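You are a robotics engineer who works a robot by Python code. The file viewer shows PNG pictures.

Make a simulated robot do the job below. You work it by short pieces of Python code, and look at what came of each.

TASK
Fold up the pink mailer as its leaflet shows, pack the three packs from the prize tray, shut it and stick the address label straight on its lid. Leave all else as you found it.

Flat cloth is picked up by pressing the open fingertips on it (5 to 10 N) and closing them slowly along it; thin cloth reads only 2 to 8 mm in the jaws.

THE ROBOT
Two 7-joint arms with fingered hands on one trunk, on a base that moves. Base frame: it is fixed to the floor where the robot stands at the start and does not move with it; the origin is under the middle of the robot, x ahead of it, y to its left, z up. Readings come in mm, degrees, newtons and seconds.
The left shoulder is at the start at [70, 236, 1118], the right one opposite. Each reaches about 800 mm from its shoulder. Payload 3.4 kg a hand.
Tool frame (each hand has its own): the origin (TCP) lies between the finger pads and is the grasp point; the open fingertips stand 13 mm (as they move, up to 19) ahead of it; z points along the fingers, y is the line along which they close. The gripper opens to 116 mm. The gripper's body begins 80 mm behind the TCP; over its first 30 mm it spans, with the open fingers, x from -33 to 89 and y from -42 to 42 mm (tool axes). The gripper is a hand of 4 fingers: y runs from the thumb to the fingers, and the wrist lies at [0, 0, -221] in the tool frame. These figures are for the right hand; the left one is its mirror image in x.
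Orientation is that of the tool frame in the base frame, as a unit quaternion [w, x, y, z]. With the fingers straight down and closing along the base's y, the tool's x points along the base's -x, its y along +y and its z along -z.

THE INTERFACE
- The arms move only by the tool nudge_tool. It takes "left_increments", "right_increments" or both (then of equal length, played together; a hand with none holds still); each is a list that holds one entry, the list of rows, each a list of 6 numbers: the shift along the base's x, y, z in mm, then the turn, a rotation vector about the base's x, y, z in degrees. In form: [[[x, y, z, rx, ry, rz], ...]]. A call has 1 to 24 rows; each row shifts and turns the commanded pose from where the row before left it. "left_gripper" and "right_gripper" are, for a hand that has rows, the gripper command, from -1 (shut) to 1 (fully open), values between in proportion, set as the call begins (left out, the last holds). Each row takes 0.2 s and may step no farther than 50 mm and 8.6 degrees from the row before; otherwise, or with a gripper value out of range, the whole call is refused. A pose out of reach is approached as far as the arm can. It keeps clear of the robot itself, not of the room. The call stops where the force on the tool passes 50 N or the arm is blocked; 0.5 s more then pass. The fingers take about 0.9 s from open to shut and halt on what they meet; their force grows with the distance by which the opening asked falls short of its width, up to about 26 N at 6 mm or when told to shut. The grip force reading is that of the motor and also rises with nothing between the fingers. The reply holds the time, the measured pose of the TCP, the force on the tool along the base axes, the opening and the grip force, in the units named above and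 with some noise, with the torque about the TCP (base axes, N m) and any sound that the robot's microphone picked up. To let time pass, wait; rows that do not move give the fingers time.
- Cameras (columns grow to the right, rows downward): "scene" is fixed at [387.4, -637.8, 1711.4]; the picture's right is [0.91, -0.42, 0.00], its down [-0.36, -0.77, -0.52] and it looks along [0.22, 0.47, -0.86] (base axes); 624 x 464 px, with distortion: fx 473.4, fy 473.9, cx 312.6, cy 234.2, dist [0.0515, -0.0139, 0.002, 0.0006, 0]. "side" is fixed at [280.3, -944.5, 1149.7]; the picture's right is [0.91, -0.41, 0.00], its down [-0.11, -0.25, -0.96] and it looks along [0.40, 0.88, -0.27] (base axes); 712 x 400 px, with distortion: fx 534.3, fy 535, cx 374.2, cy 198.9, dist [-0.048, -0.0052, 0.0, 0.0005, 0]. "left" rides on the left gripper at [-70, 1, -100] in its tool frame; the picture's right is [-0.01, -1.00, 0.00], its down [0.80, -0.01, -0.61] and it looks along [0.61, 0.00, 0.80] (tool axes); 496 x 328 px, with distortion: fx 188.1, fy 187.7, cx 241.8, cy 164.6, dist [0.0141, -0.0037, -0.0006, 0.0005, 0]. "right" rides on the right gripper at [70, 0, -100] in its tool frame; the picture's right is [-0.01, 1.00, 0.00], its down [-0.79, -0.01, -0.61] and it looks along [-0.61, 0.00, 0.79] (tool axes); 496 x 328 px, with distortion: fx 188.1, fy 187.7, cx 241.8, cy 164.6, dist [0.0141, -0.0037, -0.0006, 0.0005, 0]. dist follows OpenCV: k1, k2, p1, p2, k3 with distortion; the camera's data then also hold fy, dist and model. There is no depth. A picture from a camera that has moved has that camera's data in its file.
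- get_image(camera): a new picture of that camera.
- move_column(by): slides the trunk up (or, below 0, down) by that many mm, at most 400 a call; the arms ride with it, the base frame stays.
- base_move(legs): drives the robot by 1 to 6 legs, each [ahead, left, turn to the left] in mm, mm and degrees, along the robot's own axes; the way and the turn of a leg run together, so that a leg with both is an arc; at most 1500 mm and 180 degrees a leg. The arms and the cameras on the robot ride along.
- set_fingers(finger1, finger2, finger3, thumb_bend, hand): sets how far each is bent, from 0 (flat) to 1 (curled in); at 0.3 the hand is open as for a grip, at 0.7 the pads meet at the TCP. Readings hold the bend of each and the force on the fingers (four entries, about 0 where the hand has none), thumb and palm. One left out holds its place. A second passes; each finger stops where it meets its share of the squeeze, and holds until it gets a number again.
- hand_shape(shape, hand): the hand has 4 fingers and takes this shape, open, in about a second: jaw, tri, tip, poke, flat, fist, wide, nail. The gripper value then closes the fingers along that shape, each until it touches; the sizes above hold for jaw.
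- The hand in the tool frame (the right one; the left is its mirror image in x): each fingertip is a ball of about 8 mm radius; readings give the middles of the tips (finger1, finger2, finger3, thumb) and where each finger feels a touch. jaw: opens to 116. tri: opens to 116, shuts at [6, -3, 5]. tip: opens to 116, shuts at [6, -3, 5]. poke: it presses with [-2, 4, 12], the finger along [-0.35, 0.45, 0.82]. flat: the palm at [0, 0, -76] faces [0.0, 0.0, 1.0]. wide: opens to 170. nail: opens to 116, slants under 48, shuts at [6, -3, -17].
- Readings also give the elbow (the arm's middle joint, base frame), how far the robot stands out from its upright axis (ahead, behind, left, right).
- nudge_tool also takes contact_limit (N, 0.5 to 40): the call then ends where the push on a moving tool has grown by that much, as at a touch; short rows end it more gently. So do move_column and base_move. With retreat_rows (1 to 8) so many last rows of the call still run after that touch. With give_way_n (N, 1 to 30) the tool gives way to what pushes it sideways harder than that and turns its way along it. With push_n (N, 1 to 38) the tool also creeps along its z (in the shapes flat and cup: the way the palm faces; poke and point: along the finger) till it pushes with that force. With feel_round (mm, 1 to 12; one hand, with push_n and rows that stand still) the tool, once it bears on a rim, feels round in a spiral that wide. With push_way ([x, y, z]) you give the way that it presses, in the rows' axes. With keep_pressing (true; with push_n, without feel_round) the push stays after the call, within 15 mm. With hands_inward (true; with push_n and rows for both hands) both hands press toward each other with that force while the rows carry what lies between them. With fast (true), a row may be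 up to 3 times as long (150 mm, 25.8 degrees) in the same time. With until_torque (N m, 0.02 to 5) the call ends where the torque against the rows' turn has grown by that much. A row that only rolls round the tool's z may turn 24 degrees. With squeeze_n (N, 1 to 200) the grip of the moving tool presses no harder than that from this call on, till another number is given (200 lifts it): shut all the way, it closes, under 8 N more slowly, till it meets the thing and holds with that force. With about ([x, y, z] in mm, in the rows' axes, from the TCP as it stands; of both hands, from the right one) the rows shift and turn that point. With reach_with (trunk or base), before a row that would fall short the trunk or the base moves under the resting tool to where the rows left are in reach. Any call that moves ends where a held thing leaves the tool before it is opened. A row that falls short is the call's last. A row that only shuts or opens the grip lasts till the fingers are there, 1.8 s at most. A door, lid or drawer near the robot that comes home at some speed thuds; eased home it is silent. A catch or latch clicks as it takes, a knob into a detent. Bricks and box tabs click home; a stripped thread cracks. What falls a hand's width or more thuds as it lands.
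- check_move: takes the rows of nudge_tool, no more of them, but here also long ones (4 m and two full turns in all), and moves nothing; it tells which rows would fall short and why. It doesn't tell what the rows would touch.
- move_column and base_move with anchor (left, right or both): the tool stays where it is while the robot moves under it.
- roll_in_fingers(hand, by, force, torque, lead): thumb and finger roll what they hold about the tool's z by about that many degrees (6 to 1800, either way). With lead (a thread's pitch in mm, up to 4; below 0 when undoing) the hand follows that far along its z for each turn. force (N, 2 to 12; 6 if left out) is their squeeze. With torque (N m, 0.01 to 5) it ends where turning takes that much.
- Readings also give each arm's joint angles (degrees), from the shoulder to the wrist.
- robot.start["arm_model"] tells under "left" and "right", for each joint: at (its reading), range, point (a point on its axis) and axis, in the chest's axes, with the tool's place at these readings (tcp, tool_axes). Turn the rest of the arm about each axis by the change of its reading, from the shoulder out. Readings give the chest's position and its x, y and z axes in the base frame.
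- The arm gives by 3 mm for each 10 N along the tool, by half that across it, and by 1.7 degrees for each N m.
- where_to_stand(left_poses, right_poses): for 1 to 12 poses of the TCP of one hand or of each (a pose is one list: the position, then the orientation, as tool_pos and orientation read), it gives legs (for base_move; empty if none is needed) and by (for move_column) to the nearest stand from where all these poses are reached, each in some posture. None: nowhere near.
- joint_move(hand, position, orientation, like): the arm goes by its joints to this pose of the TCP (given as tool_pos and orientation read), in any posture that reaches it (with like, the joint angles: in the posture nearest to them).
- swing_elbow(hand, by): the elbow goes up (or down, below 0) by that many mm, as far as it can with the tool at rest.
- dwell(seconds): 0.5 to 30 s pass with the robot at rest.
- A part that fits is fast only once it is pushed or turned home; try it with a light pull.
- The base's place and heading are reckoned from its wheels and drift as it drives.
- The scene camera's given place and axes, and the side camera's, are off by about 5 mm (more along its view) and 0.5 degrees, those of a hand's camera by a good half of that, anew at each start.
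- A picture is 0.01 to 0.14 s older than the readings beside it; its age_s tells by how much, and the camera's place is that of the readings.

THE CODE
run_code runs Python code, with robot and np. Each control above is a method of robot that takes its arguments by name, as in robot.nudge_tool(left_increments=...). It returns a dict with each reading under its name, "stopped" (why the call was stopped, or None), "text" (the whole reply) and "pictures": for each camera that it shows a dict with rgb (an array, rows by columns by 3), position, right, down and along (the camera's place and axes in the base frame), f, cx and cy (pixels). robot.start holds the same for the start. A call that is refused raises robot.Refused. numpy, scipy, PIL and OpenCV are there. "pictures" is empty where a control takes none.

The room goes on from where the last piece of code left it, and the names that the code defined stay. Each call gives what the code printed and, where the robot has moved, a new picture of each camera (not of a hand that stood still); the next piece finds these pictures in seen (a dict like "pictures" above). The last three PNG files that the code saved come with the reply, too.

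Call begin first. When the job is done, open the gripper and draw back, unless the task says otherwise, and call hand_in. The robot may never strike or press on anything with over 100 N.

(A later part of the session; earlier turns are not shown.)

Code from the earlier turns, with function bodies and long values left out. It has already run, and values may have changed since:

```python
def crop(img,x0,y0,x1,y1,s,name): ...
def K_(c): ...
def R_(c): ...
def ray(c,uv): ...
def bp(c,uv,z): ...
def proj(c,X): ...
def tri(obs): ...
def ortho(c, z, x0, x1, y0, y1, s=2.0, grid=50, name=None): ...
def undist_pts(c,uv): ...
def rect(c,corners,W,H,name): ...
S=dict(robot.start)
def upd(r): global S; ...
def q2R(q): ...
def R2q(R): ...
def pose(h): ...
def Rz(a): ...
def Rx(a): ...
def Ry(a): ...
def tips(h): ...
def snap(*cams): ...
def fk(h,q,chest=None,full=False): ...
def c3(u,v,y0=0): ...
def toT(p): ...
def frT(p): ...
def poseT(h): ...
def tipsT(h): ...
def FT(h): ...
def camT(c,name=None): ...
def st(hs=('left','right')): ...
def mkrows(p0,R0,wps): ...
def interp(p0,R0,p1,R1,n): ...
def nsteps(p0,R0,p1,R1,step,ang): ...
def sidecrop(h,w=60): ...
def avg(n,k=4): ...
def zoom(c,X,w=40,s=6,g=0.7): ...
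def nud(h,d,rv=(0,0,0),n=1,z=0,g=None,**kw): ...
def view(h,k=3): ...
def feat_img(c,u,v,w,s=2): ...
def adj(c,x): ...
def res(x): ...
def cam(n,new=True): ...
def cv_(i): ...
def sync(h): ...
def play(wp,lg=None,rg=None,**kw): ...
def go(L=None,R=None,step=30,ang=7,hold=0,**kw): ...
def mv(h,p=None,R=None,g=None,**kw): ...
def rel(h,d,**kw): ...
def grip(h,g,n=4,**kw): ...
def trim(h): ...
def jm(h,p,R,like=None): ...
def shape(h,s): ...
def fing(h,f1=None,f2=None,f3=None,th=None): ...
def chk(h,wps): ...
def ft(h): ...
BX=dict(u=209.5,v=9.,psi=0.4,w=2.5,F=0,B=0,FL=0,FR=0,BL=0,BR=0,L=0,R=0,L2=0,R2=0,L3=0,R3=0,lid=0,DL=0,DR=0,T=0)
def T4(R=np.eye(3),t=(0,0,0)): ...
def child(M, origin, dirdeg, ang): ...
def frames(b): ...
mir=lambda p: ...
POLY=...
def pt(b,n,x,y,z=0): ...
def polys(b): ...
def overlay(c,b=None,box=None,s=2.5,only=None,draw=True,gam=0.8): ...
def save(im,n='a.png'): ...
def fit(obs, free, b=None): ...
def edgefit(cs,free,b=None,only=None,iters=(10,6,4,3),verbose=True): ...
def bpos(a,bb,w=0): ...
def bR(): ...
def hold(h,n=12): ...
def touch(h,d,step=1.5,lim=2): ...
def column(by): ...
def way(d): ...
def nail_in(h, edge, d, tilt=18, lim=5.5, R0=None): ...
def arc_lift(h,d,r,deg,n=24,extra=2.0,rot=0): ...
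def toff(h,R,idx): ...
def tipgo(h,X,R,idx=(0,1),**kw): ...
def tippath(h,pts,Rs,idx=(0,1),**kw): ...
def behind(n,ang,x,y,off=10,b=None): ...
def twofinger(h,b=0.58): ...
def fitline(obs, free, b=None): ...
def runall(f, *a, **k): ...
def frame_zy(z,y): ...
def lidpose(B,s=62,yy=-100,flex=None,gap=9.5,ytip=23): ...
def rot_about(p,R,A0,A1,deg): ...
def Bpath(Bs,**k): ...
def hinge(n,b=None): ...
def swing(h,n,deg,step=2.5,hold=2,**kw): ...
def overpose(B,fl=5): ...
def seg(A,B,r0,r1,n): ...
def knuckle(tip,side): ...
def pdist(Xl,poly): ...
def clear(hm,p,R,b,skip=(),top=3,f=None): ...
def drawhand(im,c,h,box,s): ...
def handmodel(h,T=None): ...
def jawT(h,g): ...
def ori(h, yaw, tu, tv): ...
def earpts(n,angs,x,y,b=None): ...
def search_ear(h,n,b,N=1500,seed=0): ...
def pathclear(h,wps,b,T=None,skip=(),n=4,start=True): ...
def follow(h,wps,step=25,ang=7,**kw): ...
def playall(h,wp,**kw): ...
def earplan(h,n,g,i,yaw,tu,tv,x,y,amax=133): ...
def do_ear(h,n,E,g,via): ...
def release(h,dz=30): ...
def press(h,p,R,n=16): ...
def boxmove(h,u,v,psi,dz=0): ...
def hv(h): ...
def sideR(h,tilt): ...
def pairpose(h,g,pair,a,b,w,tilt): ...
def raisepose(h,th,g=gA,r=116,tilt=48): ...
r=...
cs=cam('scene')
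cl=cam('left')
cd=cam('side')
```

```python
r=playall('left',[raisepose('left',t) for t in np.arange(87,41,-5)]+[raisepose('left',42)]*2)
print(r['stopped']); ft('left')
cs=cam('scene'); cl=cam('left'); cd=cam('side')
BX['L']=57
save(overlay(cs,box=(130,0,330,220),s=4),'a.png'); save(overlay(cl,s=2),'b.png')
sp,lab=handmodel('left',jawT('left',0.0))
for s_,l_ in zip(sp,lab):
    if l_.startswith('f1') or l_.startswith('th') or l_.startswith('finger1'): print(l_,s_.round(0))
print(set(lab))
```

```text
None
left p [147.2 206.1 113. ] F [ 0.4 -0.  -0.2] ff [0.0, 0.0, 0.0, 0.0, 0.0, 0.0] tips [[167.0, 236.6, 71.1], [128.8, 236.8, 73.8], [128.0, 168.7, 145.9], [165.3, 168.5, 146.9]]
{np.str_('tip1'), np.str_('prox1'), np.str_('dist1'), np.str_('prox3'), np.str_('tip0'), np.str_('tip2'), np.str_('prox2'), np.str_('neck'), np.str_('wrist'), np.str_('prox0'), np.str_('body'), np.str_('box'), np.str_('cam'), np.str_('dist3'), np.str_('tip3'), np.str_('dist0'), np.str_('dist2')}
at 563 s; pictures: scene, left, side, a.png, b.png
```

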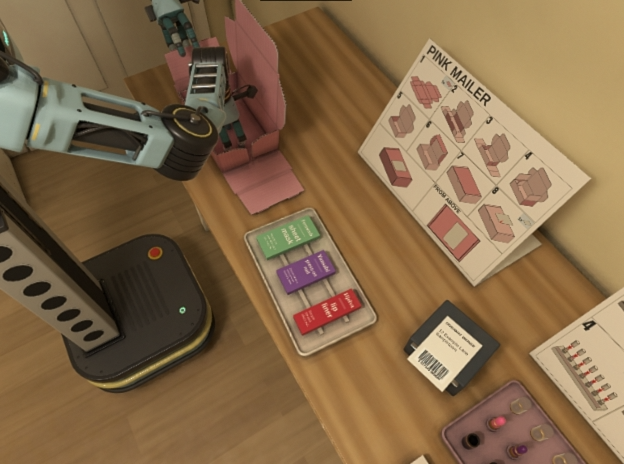

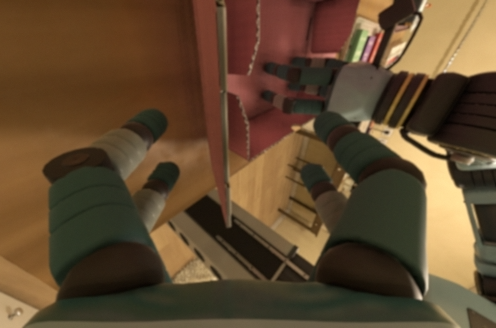

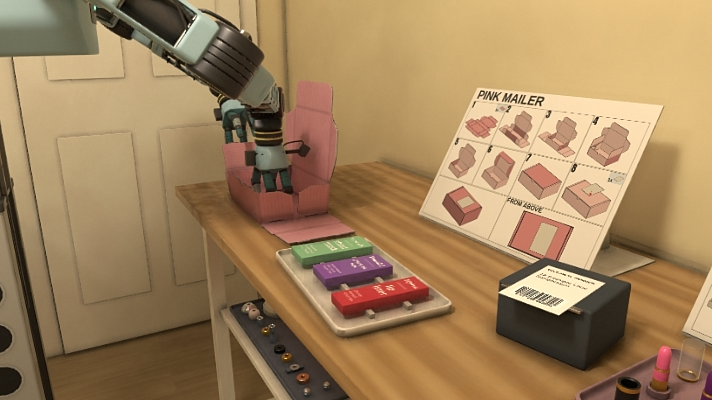

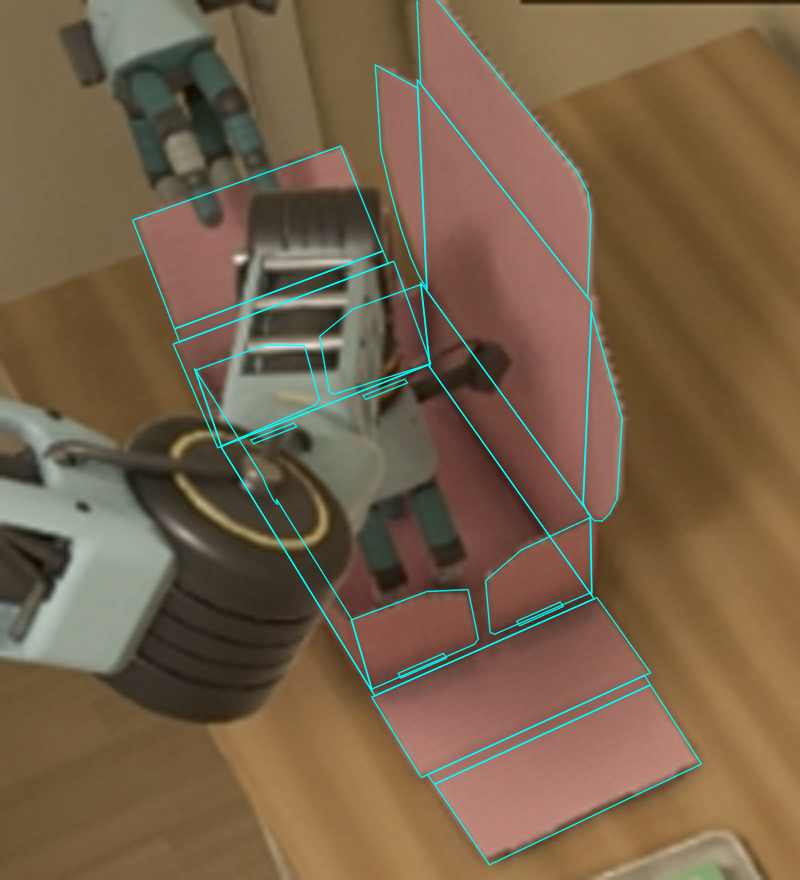

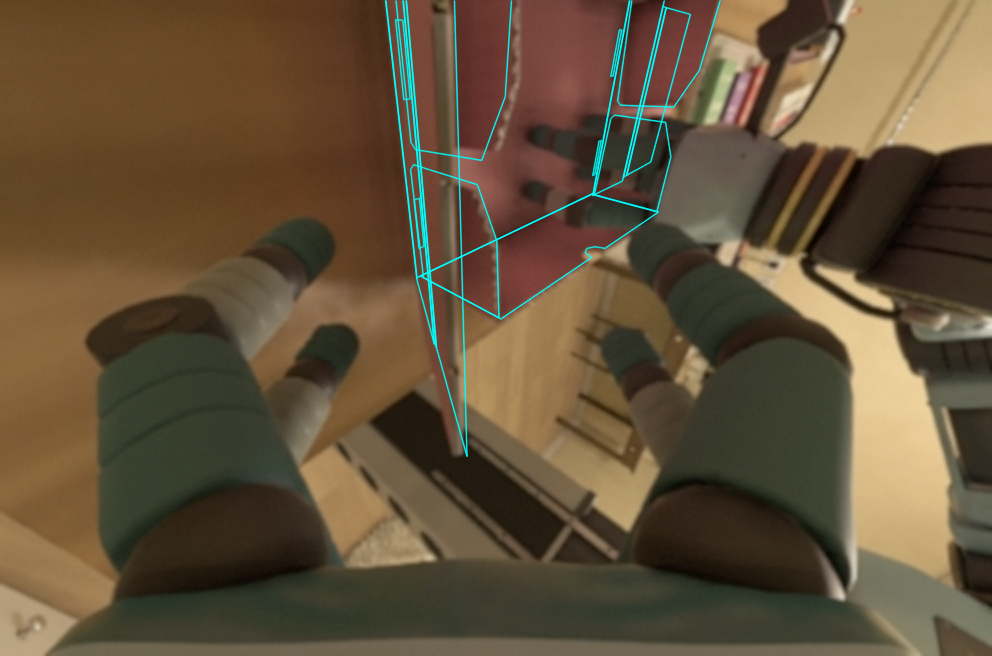

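```python
AC=-17
def sidek(h): return 'L' if h=='left' else 'R'
def rollstate(h,phi,th=90):
    s=sidek(h); l2=min(0.6*phi,90); return dict(BX,**{s:th,s+'2':l2,s+'3':phi-l2})
def rollB(h,phi,th=90,x=46,off=10):
    b=rollstate(h,phi,th); X=pt(b,sidek(h)+'3',x,0,-off); q=bR().T@(X-bpos(0,0,0)); return hv(h)*q[1],q[2]
def rollpose(h,phi,th=90,d=74,tmax=45,Ab=127,x=46,tilt=None):
    b,w=rollB(h,phi,th,x); g=(d/2-8)/58*2-1
    t=min(tmax,np.degrees(np.arccos(np.clip((Ab-b)/d,-1,1)))) if tilt is None else tilt
    return pairpose(h,g,'B',AC,b,w,t)
h='left'; T=jawT(h,0.0); hm=handmodel(h,T)
for th in (48,56,70,80,90):
    p,R=rollpose(h,0,th,tilt=55-10*(th-48)/42); print(th,np.round(rollB(h,0,th)),clear(hm,p,R,rollstate(h,0,max(th,56)),skip=(('tip2','L3'),('tip3','L3'))))
for phi in range(10,131,10):
    p,R=rollpose(h,phi); A=bR().T@(p+R@T[:2].mean(0)-bpos(0,0,0))
    print(phi,np.round(rollB(h,phi)),'A',A[1:].round(0),'tilt',round(np.degrees(np.arccos(-R[2,2]))),clear(hm,p,R,rollstate(h,phi),skip=(('tip2','L3'),('tip3','L3'))))
pre=pairpose(h,0,'B',AC,235,135,52); pre2=pairpose(h,0,'B',AC,232,100,55)
print(chk(h,[pre,pre2]+[rollpose(h,0,th,tilt=55-10*(th-48)/42) for th in (48,70,90)]+[rollpose(h,phi) for phi in range(15,121,15)]))
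```

```text
48 [204.  86.] [(16.0, 'dist2', 'L3'), (17.1, 'tip0', 'table'), (41.5, 'tip2', 'L2')]
56 [191.  97.] [(-1.3, 'dist2', 'L3'), (30.0, 'tip0', 'table'), (37.9, 'tip3', 'L2')]
70 [166. 113.] [(1.0, 'dist3', 'L3'), (37.9, 'tip2', 'L2'), (45.7, 'tip2', 'L')]
80 [146. 120.] [(2.2, 'dist3', 'L3'), (37.9, 'tip2', 'L2'), (45.7, 'tip2', 'L')]
90 [126. 124.] [(3.3, 'dist2', 'L3'), (37.9, 'tip2', 'L2'), (45.7, 'tip2', 'L')]
10 [117. 124.] A [169.  72.] tilt 45 [(4.7, 'dist2', 'L3'), (37.9, 'tip2', 'L2'), (43.4, 'tip0', 'L')]
20 [108. 124.] A [160.  72.] tilt 45 [(5.9, 'dist2', 'L3'), (34.4, 'tip0', 'L'), (34.4, 'tip0', 'L2')]
30 [ 99. 122.] A [151.  70.] tilt 45 [(6.9, 'dist2', 'L3'), (25.5, 'tip0', 'L'), (25.6, 'tip0', 'L2')]
40 [ 90. 118.] A [143.  66.] tilt 45 [(7.7, 'dist2', 'L3'), (17.2, 'tip0', 'L'), (17.5, 'tip0', 'L2')]
50 [ 83. 114.] A [135.  61.] tilt 45 [(8.3, 'dist2', 'L3'), (9.5, 'tip0', 'L'), (11.0, 'tip0', 'BL')]
60 [ 76. 108.] A [128.  55.] tilt 45 [(2.8, 'tip0', 'L'), (4.1, 'tip0', 'BL'), (4.4, 'tip1', 'FL')]
70 [ 70. 101.] A [127.  53.] tilt 40 [(1.5, 'tip1', 'L'), (2.9, 'tip0', 'BL'), (3.2, 'tip1', 'FL')]
80 [66. 93.] A [127.  51.] tilt 34 [(1.5, 'tip1', 'L'), (2.8, 'tip0', 'BL'), (3.2, 'tip1', 'FL')]
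90 [63. 84.] A [127.  47.] tilt 30 [(1.5, 'tip1', 'L'), (2.7, 'tip0', 'BL'), (3.2, 'tip1', 'FL')]
100 [62. 75.] A [127.  41.] tilt 28 [(1.5, 'tip0', 'L'), (2.6, 'tip0', 'BL'), (3.2, 'tip1', 'FL')]
110 [62. 66.] A [127.  32.] tilt 28 [(1.5, 'tip0', 'L'), (2.5, 'tip0', 'BL'), (3.2, 'tip1', 'FL')]
120 [63. 58.] A [127.  20.] tilt 30 [(1.5, 'tip1', 'L'), (2.3, 'tip0', 'BL'), (3.2, 'tip1', 'FL')]
130 [66. 49.] A [127.   7.] tilt 34 [(-0.7, 'tip0', 'table'), (1.5, 'tip0', 'L'), (3.1, 'tip0', 'BL')]
every row is in reach
left fingertips at the last pose, as now bent (base frame): [[543.0, 343.0, 814.0], [505.0, 339.0, 815.0], [513.0, 253.0, 865.0], [551.0, 256.0, 865.0]]
at 563 s; pictures: scene, side
```

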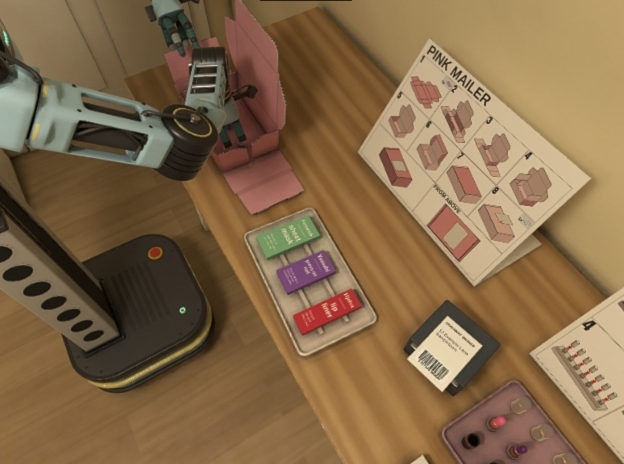

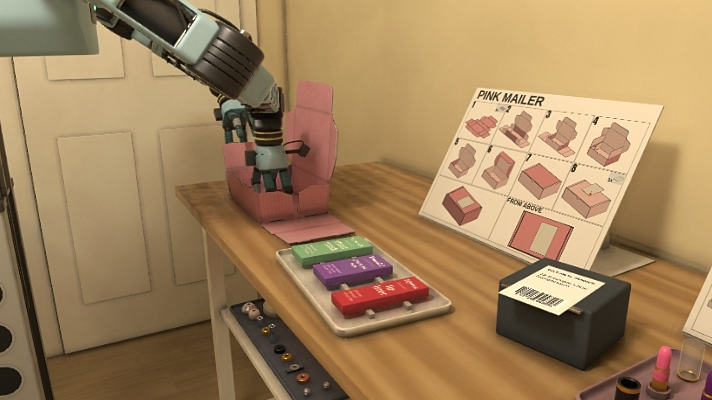

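```python
h='left'
runall(mv,h,*pairpose(h,0.45,'B',AC,232,158,48),step=20)
runall(mv,h,*pairpose(h,0,'B',AC,235,135,52),g=0,step=12,hold=2)
follow(h,[pairpose(h,0,'B',AC,228,98,55),rollpose(h,0,48,tilt=55)],step=12)
ft(h)
wp=[rollpose(h,0,th,tilt=55-10*(th-48)/42) for th in np.linspace(52,90,10)]
r=playall(h,wp+[wp[-1]]*2); print(r['stopped']); ft(h)
for a0 in (5,25,45):
    wp=[rollpose(h,phi) for phi in range(a0,a0+16,5)]
    r=playall(h,wp+[wp[-1]]*2); print(a0+15,r['stopped']); ft(h)
    if r['stopped']: break
ft('right')
BX.update(rollstate(h,60))
cs=cam('scene'); cl=cam('left'); cd=cam('side')
save(overlay(cs,box=(130,0,330,220),s=4),'a.png'); save(overlay(cl,s=2),'b.png'); save(overlay(cd,box=(190,60,390,260),s=4),'c.png')
```

```text
left p [145.  257.9  57.5] F [-0.  -0.2 -1.2] ff [0.0, 0.1, 0.0, 0.0, 0.0, 0.0] tips [[163.3, 274.9, 24.3], [125.9, 274.9, 24.9], [126.6, 233.0, 84.9], [164.2, 232.9, 85.0]]
None
left p [145.3 183.3 100.8] F [-0.1  1.5  1. ] ff [0.0, 0.0, 0.3, 0.1, 0.2, 0.0] tips [[163.7, 205.7, 71.1], [126.2, 205.7, 71.5], [126.9, 154.1, 123.5], [164.5, 154.0, 123.7]]
20 None
left p [145.3 166.3 101.9] F [ 0.5  1.5 -0.6] ff [0.1, 0.0, 1.0, 0.0, 0.3, 0.1] tips [[163.7, 188.8, 72.2], [126.2, 188.7, 72.6], [126.8, 137.1, 124.5], [164.4, 137.1, 124.8]]
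40 None
left p [144.7 148.8  96.6] F [0.1 1.3 0.9] ff [0.0, 0.0, 2.1, 0.1, 0.0, 0.0] tips [[163.1, 171.3, 66.8], [125.6, 171.2, 67.4], [125.7, 118.4, 120.1], [164.0, 119.5, 119.5]]
60 None
left p [145.2 134.3  86.4] F [-0.7  0.7  0.9] ff [0.0, 0.0, 0.0, 0.0, 1.8, 0.1] tips [[163.6, 156.8, 56.7], [126.1, 156.6, 57.1], [126.5, 104.6, 110.9], [164.4, 105.0, 109.3]]
right p [140.4  -3.8  16.8] F [ 2.5 -0.6 16.8] ff [1.3, 8.3, 6.2, 0.0, 1.3, 0.0] tips [[159.7, -41.8, 11.5], [120.9, -40.4, 11.5], [121.9, 35.0, 12.2], [160.2, 32.9, 11.7]]
at 577 s; pictures: scene, left, side, a.png, b.png, c.png
```

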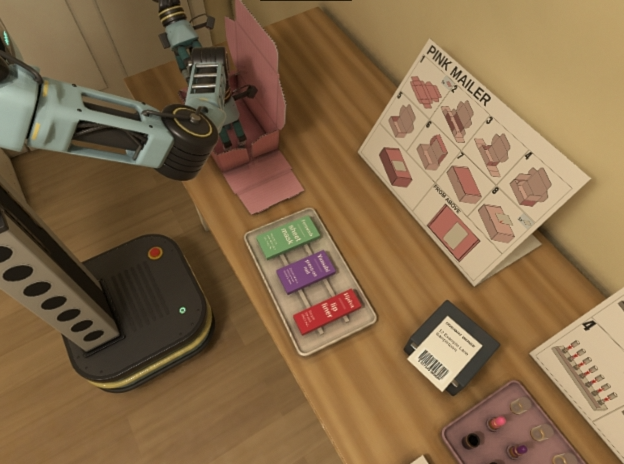

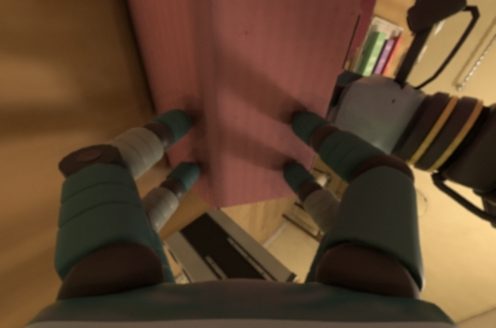

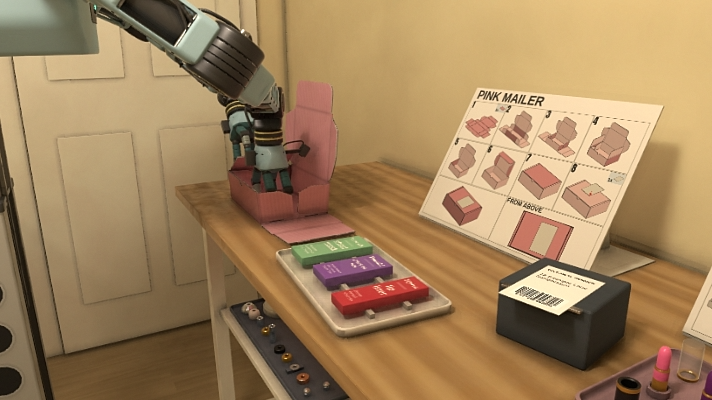

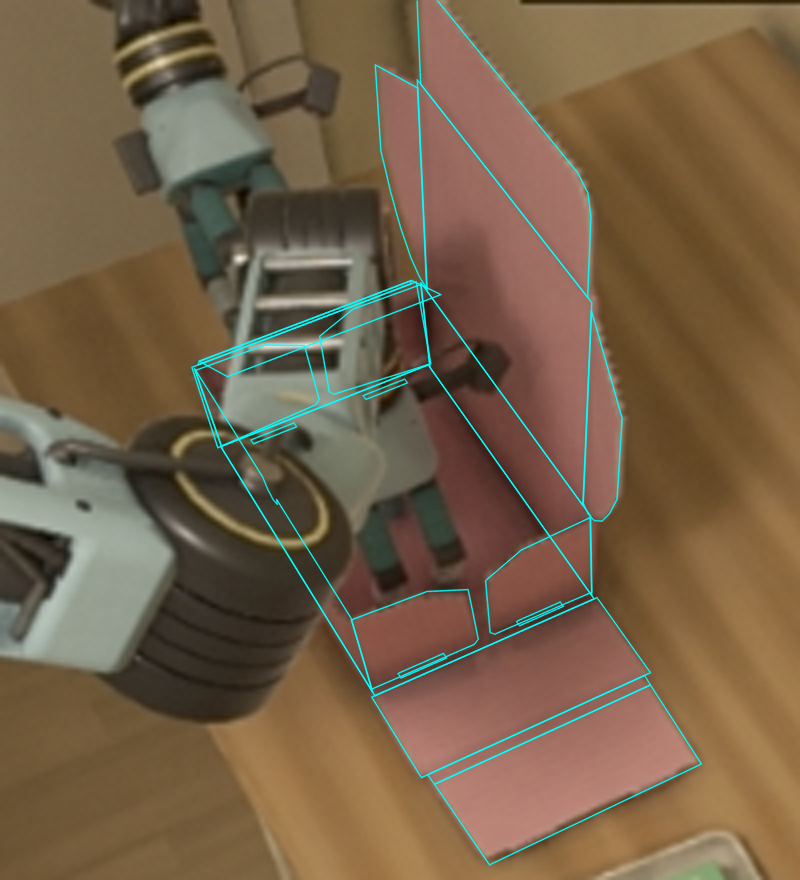

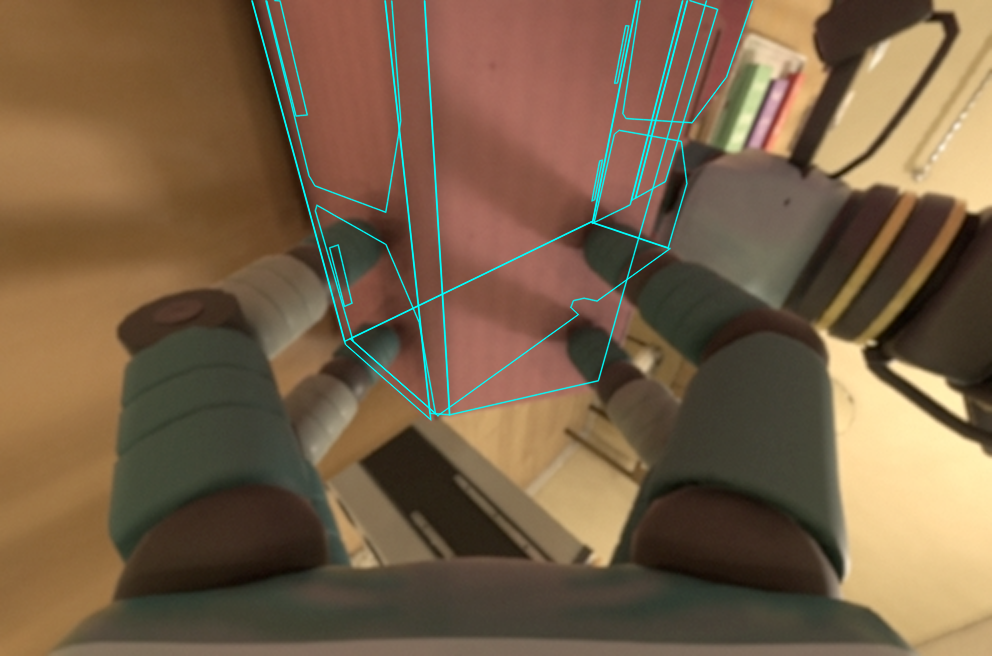

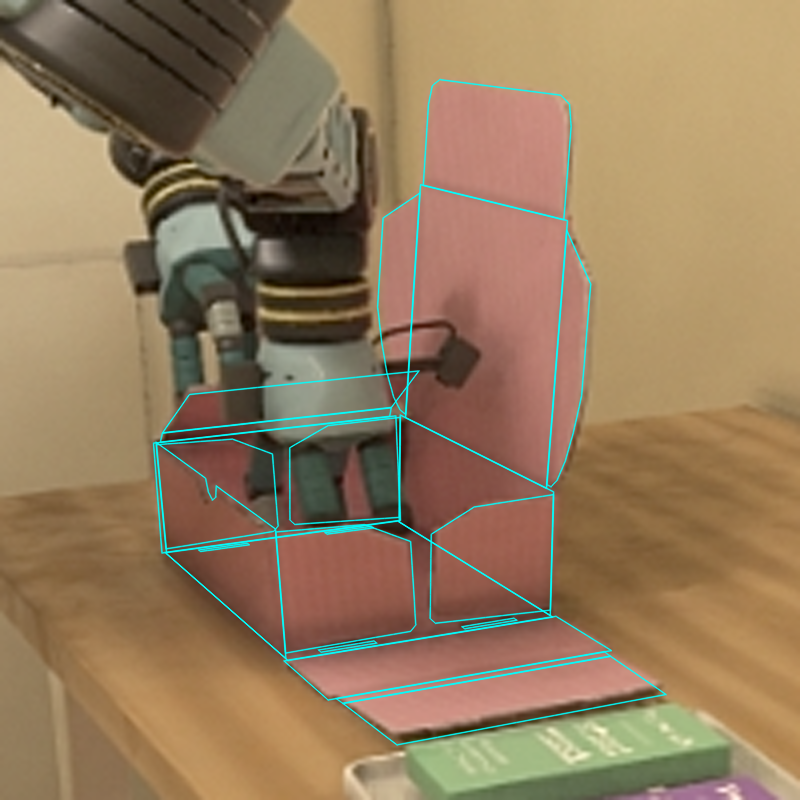

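```python
h='left'
for a0 in (65,80,95,110):
    wp=[rollpose(h,phi) for phi in range(a0,min(a0+11,116),5)]
    r=playall(h,wp+[wp[-1]]*2); print(min(a0+10,115),r['stopped']); ft(h)
    if r['stopped'] or np.linalg.norm(FT(h))>10: break
ft('right')
BX.update(rollstate(h,115))
cs=cam('scene'); cl=cam('left'); cd=cam('side'); cr=cam('right')
save(overlay(cr,s=2,draw=False),'a.png'); save(overlay(cl,s=2),'b.png'); save(overlay(cd,box=(190,60,390,260),s=4),'c.png')
```

```text
75 None
left p [143.  130.   79.7] F [-1.   1.4  1.6] ff [0.0, 0.0, 1.6, 0.1, 0.5, 0.0] tips [[161.4, 156.1, 53.1], [123.9, 155.9, 53.6], [124.6, 97.6, 98.4], [162.2, 98.0, 98.6]]
90 None
left p [142.8 125.2  71.4] F [0.8 1.7 2.4] ff [0.0, 0.1, 0.5, 0.1, 1.5, 0.0] tips [[161.2, 154.4, 48.4], [123.7, 154.2, 48.7], [124.3, 90.7, 85.8], [161.8, 91.4, 84.8]]
105 None
left p [145.4 125.6  59.2] F [-0.4 -0.6  0.7] ff [0.1, 0.1, 0.6, 0.0, 1.3, 0.1] tips [[163.8, 156.0, 37.6], [126.3, 155.7, 37.9], [127.0, 90.5, 72.0], [164.0, 90.1, 72.3]]
115 None
left p [144.  127.4  49.5] F [-0.2 -1.4  1.5] ff [0.0, 0.0, 0.6, 0.0, 1.2, 0.0] tips [[162.6, 157.2, 27.3], [125.1, 157.1, 27.6], [125.3, 92.6, 63.0], [161.9, 93.4, 64.2]]
right p [139.8  -2.6  16.1] F [ 0.2  2.4 18.5] ff [1.9, 9.7, 6.1, 0.0, 0.8, 0.0] tips [[158.5, -40.6, 10.9], [120.2, -36.4, 11.6], [121.7, 34.7, 11.0], [158.4, 33.8, 10.6]]
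at 583 s; pictures: scene, left, side, a.png, b.png, c.png
```

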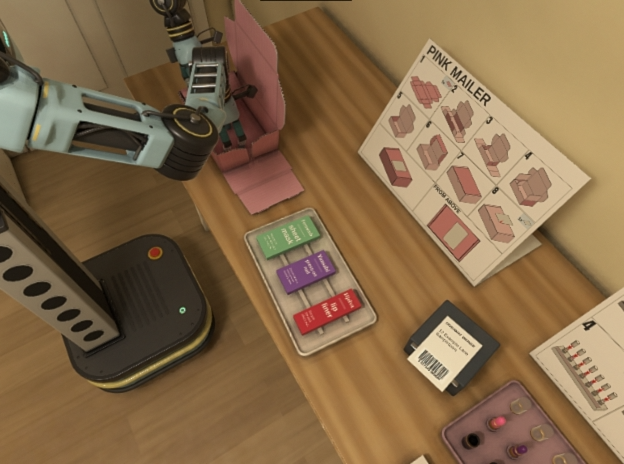

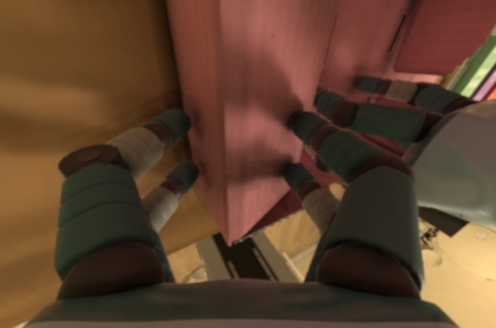

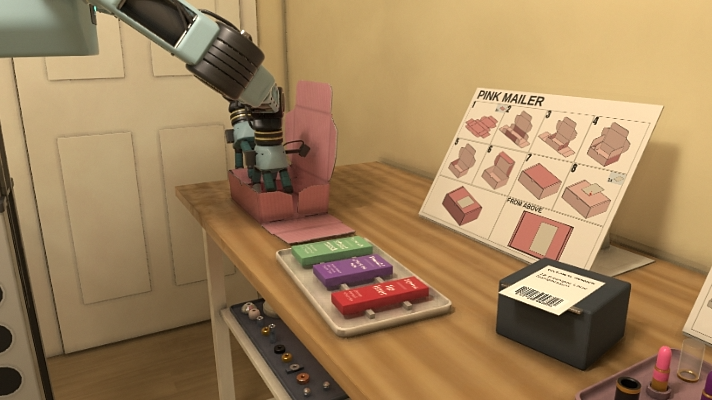

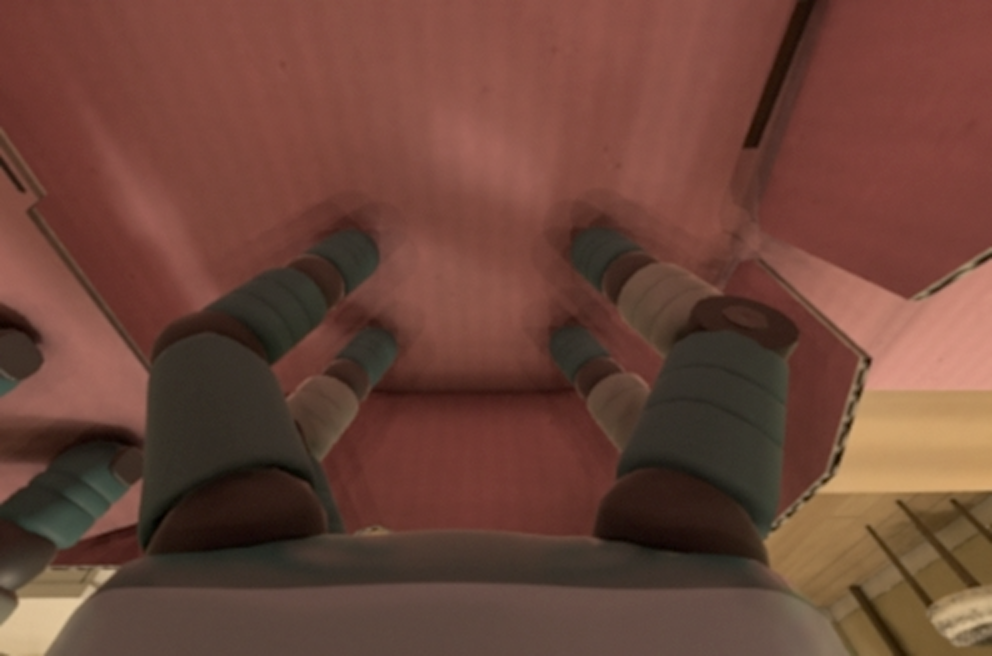

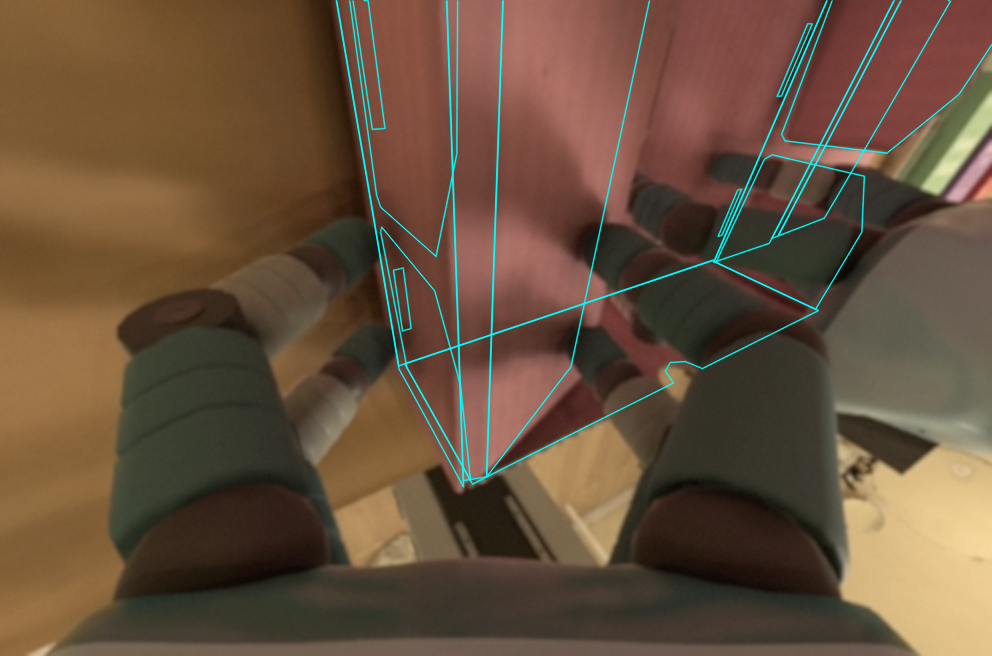

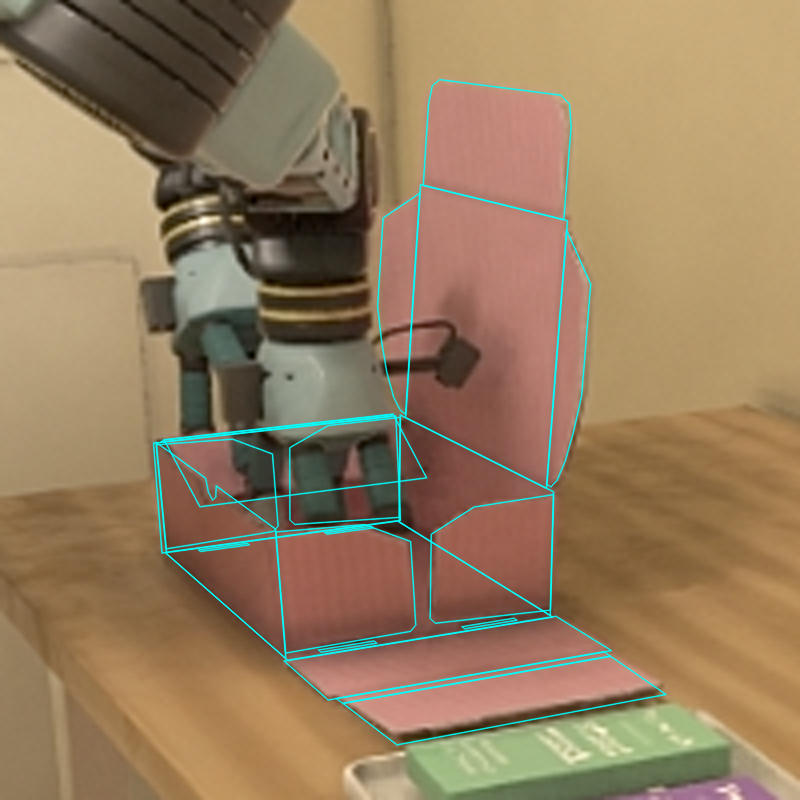

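```python
def abpose(h,B,A):
    d=np.hypot(A[0]-B[0],A[1]-B[1]); t=np.degrees(np.arctan2(B[1]-A[1],A[0]-B[0])); g=(d/2-8)/58*2-1
    return g,pairpose(h,g,'B',AC,B[0],B[1],t)
def snd(r): return [l for l in r['text'].split('\n') if any(k in l.lower() for k in('click','sound','heard','thud','crack'))]
def closestep(h,B,A):
    g,(p,R)=abpose(h,B,A); r=mv(h,p,R,g=g,step=10,ang=7,hold=2)
    print(B,round(g,2),r['stopped'],snd(r),'open',S[h+'_gripper_width']); ft(h); return r
h='left'
for B in [(63,56),(66,49),(70,43),(75,37),(80,33),(85,30)]:
    r=closestep(h,B,(126.5,27))
    if max(S[h+'_finger forces'])>6: break
cl=cam('left'); cr=cam('right'); BX.update(rollstate(h,163))
save(overlay(cr,s=2,draw=False),'a.png'); save(overlay(cl,s=2),'b.png')
```

```text
(63, 56) -0.07 None [] open 45.7
left p [146.1 127.3  47.9] F [-0.4  2.4  0.9] ff [1.3, 1.5, 0.5, 0.0, 1.1, 0.1] tips [[165.7, 152.3, 31.0], [126.6, 152.5, 29.9], [126.7, 98.9, 56.4], [165.0, 97.0, 56.4]]
(66, 49) -0.17 None [] open 49.5
left p [145.2 126.4  43.9] F [-0.1  0.1  1.5] ff [0.1, 0.0, 0.6, 0.0, 1.3, 0.1] tips [[163.9, 155.9, 27.2], [126.9, 154.7, 26.6], [126.7, 94.8, 51.2], [164.5, 93.8, 50.5]]
(70, 43) -0.26 None [] open 39.3
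left p [144.1 128.7  41.8] F [0.3 2.5 1. ] ff [2.1, 2.3, 1.6, 0.0, 0.7, 0.0] tips [[164.0, 152.5, 30.8], [125.0, 152.5, 30.8], [124.8, 103.9, 43.9], [162.4, 102.1, 44.7]]
  STOP: stopped in row 3 (left hand): the held thing left the tool; the commanded pose is now the measured one
(75, 37) -0.37 stopped in row 3 (left hand): the held thing left the tool; the commanded pose is now the measured one [] open 39.0
left p [144.8 129.4  38.3] F [-0.1 -0.7  2.1] ff [0.0, 0.1, 0.0, 0.1, 1.1, 0.0] tips [[163.1, 155.7, 27.7], [126.0, 156.7, 27.7], [124.9, 100.1, 39.5], [163.3, 101.6, 39.5]]
(80, 33) -0.47 None [] open 23.3
left p [145.7 135.7  36.1] F [-1.7  2.3  0.4] ff [2.3, 2.8, 1.4, 0.0, 1.3, 0.0] tips [[164.0, 152.3, 31.0], [126.2, 153.3, 30.0], [126.1, 118.3, 34.3], [165.1, 117.1, 33.8]]
(85, 30) -0.56 None [] open 25.9
left p [146.3 135.3  34.5] F [-0.6 -0.6  2.5] ff [0.2, 0.1, 0.8, 0.0, 1.4, 0.0] tips [[165.8, 154.1, 28.5], [127.1, 154.5, 29.5], [127.3, 115.6, 32.3], [165.7, 116.3, 32.0]]
at 591 s; pictures: scene, left, side, a.png, b.png
```

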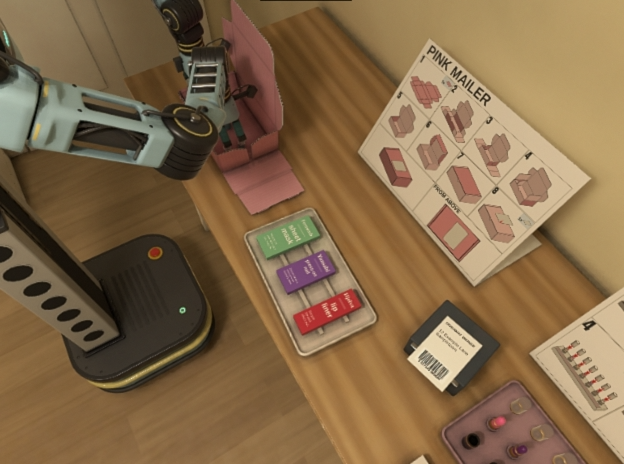

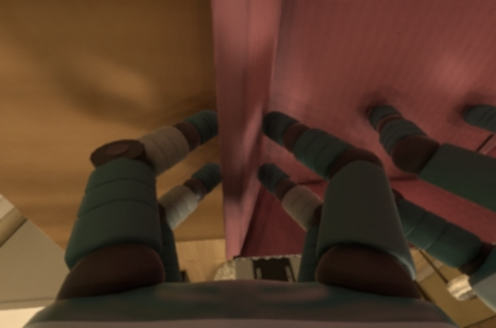

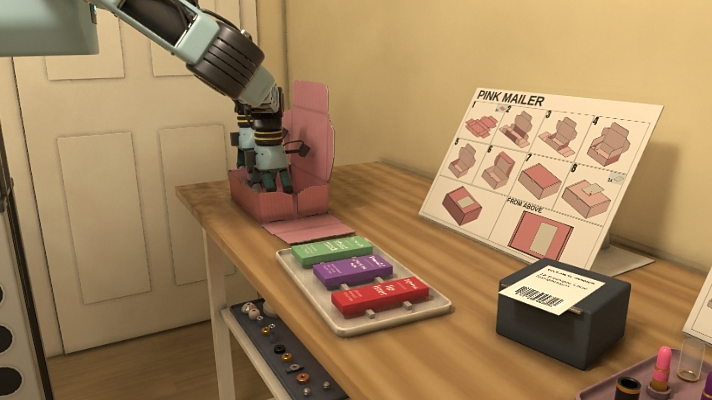

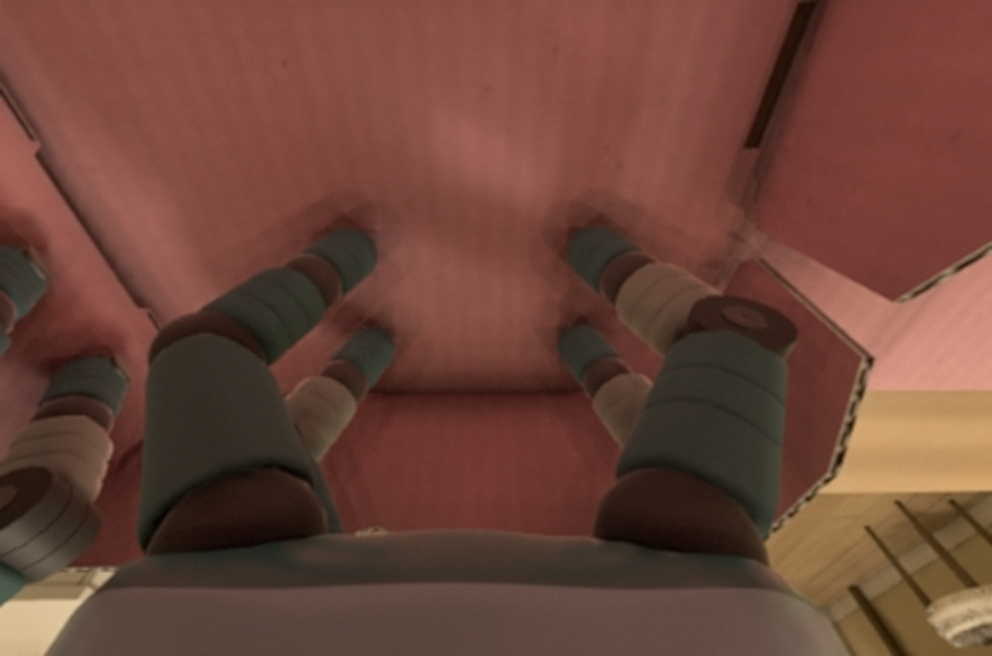

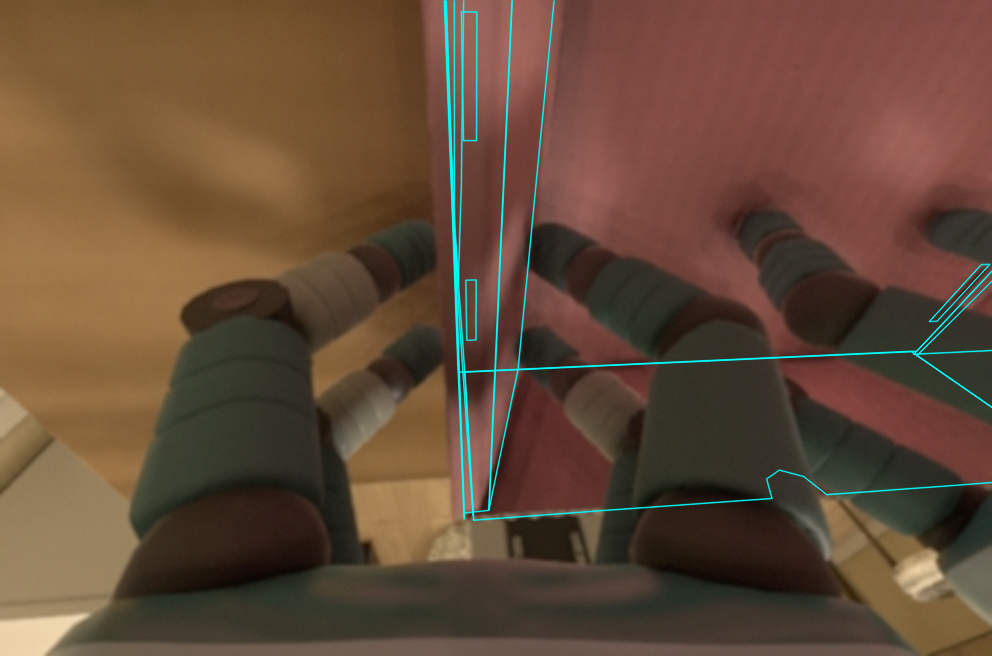

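```python
h='left'
r=mv(h,bpos(AC,110.5,29),sideR(h,0),g=-1,squeeze_n=10,step=5,hold=6)
print(r['text']); ft(h); ft('right')
cl=cam('left'); cr=cam('right'); BX.update(rollstate(h,180))
save(overlay(cr,s=2,draw=False),'a.png'); save(overlay(cl,s=2),'b.png')
```

```text
t: 592.8
left_tool_pos: [527.2, 311.5, 831.5]
left_orientation: [0.0, -0.048, 0.999, -0.001]
left_ft_force: [1.3, -5.1, 3.8]
left_mean force: [1.18, -4.85, 4.58]
left_torque: [-0.13, -0.07, -0.06]
left_gripper_width: 22.3
left_grasp_force: 9.4
left_shape: jaw
left_bend: [0.66, 0.66, 0.62, 0.61]
left_finger forces: [7.6, 7.1, 9.4, 0.1, 11.5, 0.0]
left_fingertips: [[-19.4, 13.1, 4.2], [19.0, 13.8, 5.1], [19.3, -20.3, 3.8], [-19.1, -20.2, 4.2]]
left_touch: [[-19.7, 7.6, 4.8], [18.7, 8.5, 4.0], [19.7, -14.7, 6.0], [-18.9, -14.9, 6.1]]
left_joint angles: [84.0, 21.9, -127.0, 87.7, -95.4, 50.5, -20.3]
left_elbow: [398.5, 511.4, 1244.1]
right_tool_pos: [537.1, 170.1, 816.1]
right_orientation: [-0.001, 0.999, 0.044, 0.001]
right_ft_force: [-0.4, 2.9, 18.8]
right_mean force: [0.33, 2.62, 18.63]
right_still pressing with: 18
right_torque: [-0.27, 0.15, 0.0]
right_gripper_width: 58.0
right_grasp_force: 0.1
right_shape: jaw
right_bend: [0.51, 0.5, 0.5, 0.5]
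right_finger forces: [5.8, 7.2, 6.3, 0.1, 0.1, 0.1]
right_fingertips: [[19.2, 35.9, 5.3], [-19.6, 36.9, 4.7], [-19.7, -37.7, 5.1], [18.3, -37.0, 4.4]]
right_touch: [[17.7, 39.9, 13.0], [-18.8, 40.9, 13.3], [-19.0, -42.0, 12.8], -]
right_joint angles: [52.3, 16.3, -86.5, 77.7, -124.4, 75.7, -24.9]
right_elbow: [410.5, -94.8, 1130.7]
left joints allow a turn about the tool's z of: [150.0, -190.0]
trunk travel left (down, up): [-800.0, 140.0]
robot x, y, heading: [100.7, 162.0, 5.2]
stands out: [533.0, 263.0, 393.0, 350.0]
chest position: [103.2, 162.2, 1293.0]
chest axes: [[0.9955, 0.0945, -0.0006], [-0.0945, 0.9955, 0.0001], [0.0006, -0.0001, 1.0]]
left p [146.1 138.1  31.5] F [ 0.8 -5.2  3.8] ff [7.6, 7.1, 9.4, 0.1, 11.5, 0.0] tips [[165.5, 151.2, 27.3], [127.1, 151.9, 26.4], [126.8, 117.8, 27.7], [165.2, 117.9, 27.3]]
right p [142.4  -3.6  16.1] F [-0.1  2.9 18.8] ff [5.8, 7.2, 6.3, 0.1, 0.1, 0.1] tips [[161.3, -39.6, 10.8], [122.5, -40.3, 11.3], [123.0, 34.3, 11.0], [161.0, 33.3, 11.8]]
at 593 s; pictures: scene, left, side, a.png, b.png
```

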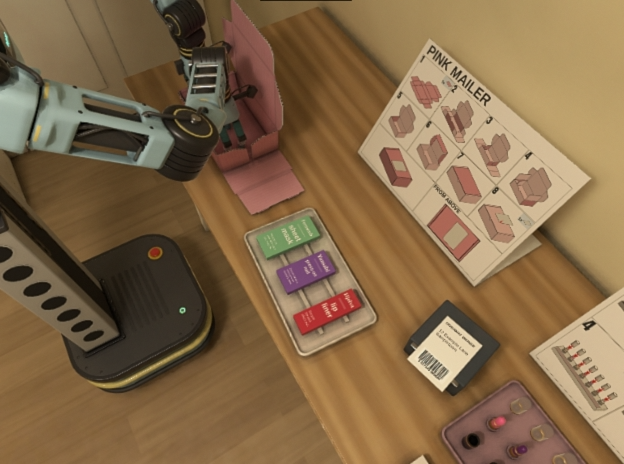

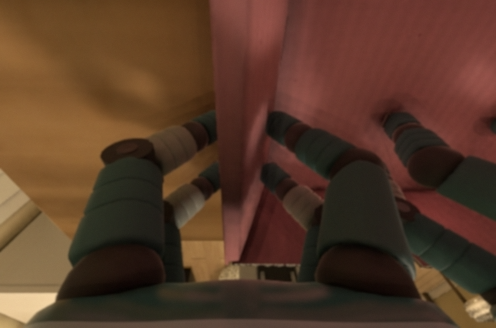

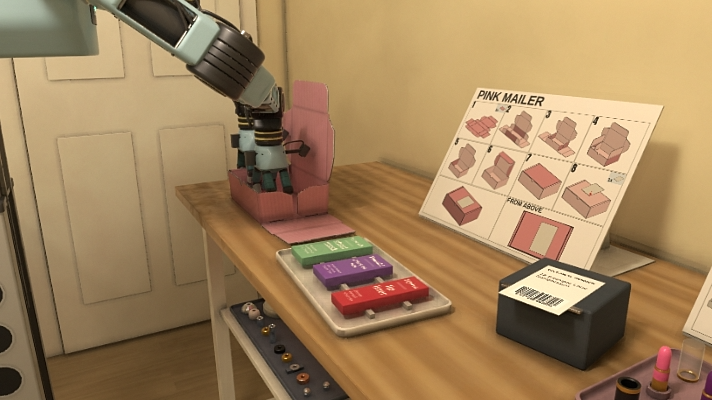

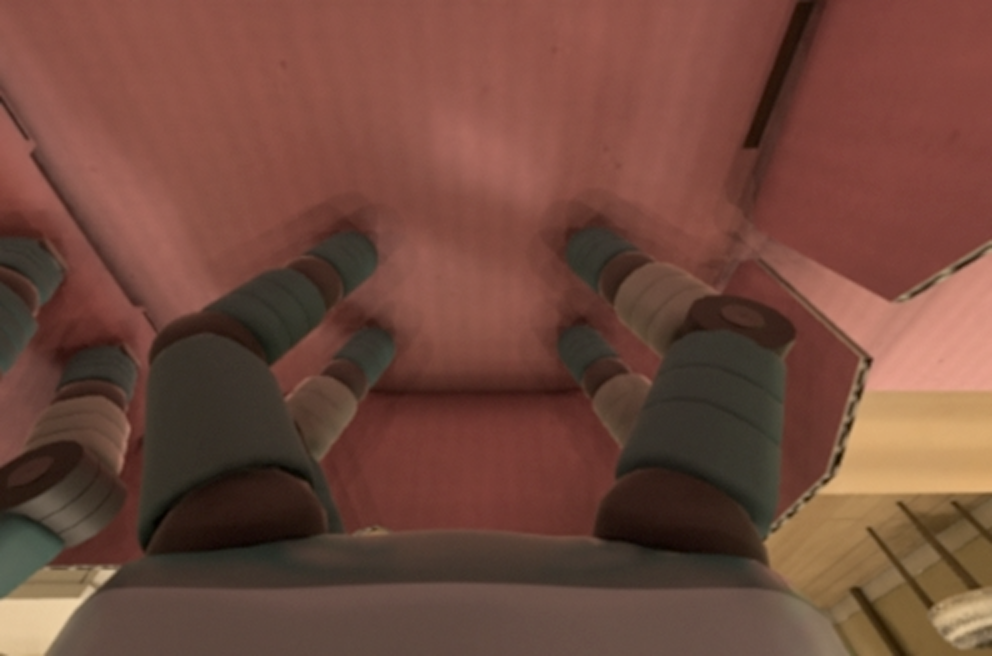

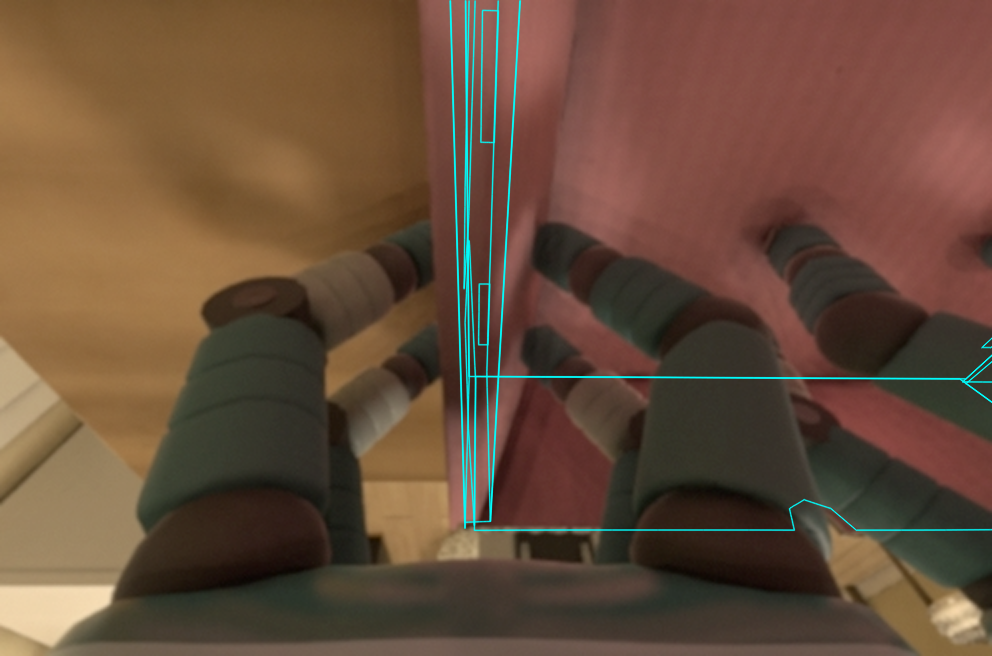

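```python
h='left'
for n in (14,18,22,26):
    r=grip(h,-1,n=5,squeeze_n=n)
    print(n,r['stopped'],snd(r),S[h+'_gripper_width'],S[h+'_grasp_force']); ft(h)
    if snd(r) or S[h+'_gripper_width']<15: break
ft('right')
cl=cam('left'); cr=cam('right')
save(overlay(cr,s=2,draw=False),'a.png'); save(overlay(cl,s=2),'b.png')
```

```text
14 None [] 18.0 14.0
left p [145.5 142.3  29.8] F [0.7 4.3 0.4] ff [8.7, 8.3, 7.2, 0.1, 6.5, 0.1] tips [[164.4, 151.0, 27.5], [126.5, 152.7, 27.6], [126.5, 129.8, 27.2], [164.3, 130.3, 27.6]]
18 None [] 16.7 17.6
left p [145.5 142.5  29.6] F [0.9 4.8 0.3] ff [12.1, 12.6, 11.1, 0.1, 9.4, 0.0] tips [[164.2, 151.2, 27.6], [126.5, 151.7, 27.7], [126.4, 131.9, 26.8], [164.5, 131.1, 27.2]]
22 None [] 17.2 21.5
left p [145.4 142.5  29.4] F [ 0.2  4.9 -0.6] ff [16.4, 15.9, 14.1, 0.0, 13.6, 0.1] tips [[164.3, 150.4, 28.9], [126.7, 150.5, 26.9], [126.3, 131.9, 26.6], [164.4, 131.1, 27.0]]
26 None [] 16.8 26.0
left p [145.5 142.5  29.3] F [0.6 4.8 0.4] ff [19.6, 19.2, 17.3, 0.1, 16.9, 0.0] tips [[164.4, 150.3, 28.8], [126.8, 150.5, 26.8], [126.4, 131.9, 26.5], [164.5, 131.1, 26.9]]
right p [140.8  -2.1  16.5] F [ 0.1 -1.5 16.2] ff [1.5, 7.3, 4.4, 0.0, 3.2, 0.0] tips [[159.9, -39.7, 11.3], [121.6, -37.6, 11.8], [122.0, 35.6, 10.3], [160.4, 34.9, 12.0]]
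at 599 s; pictures: scene, left, side, a.png, b.png
```

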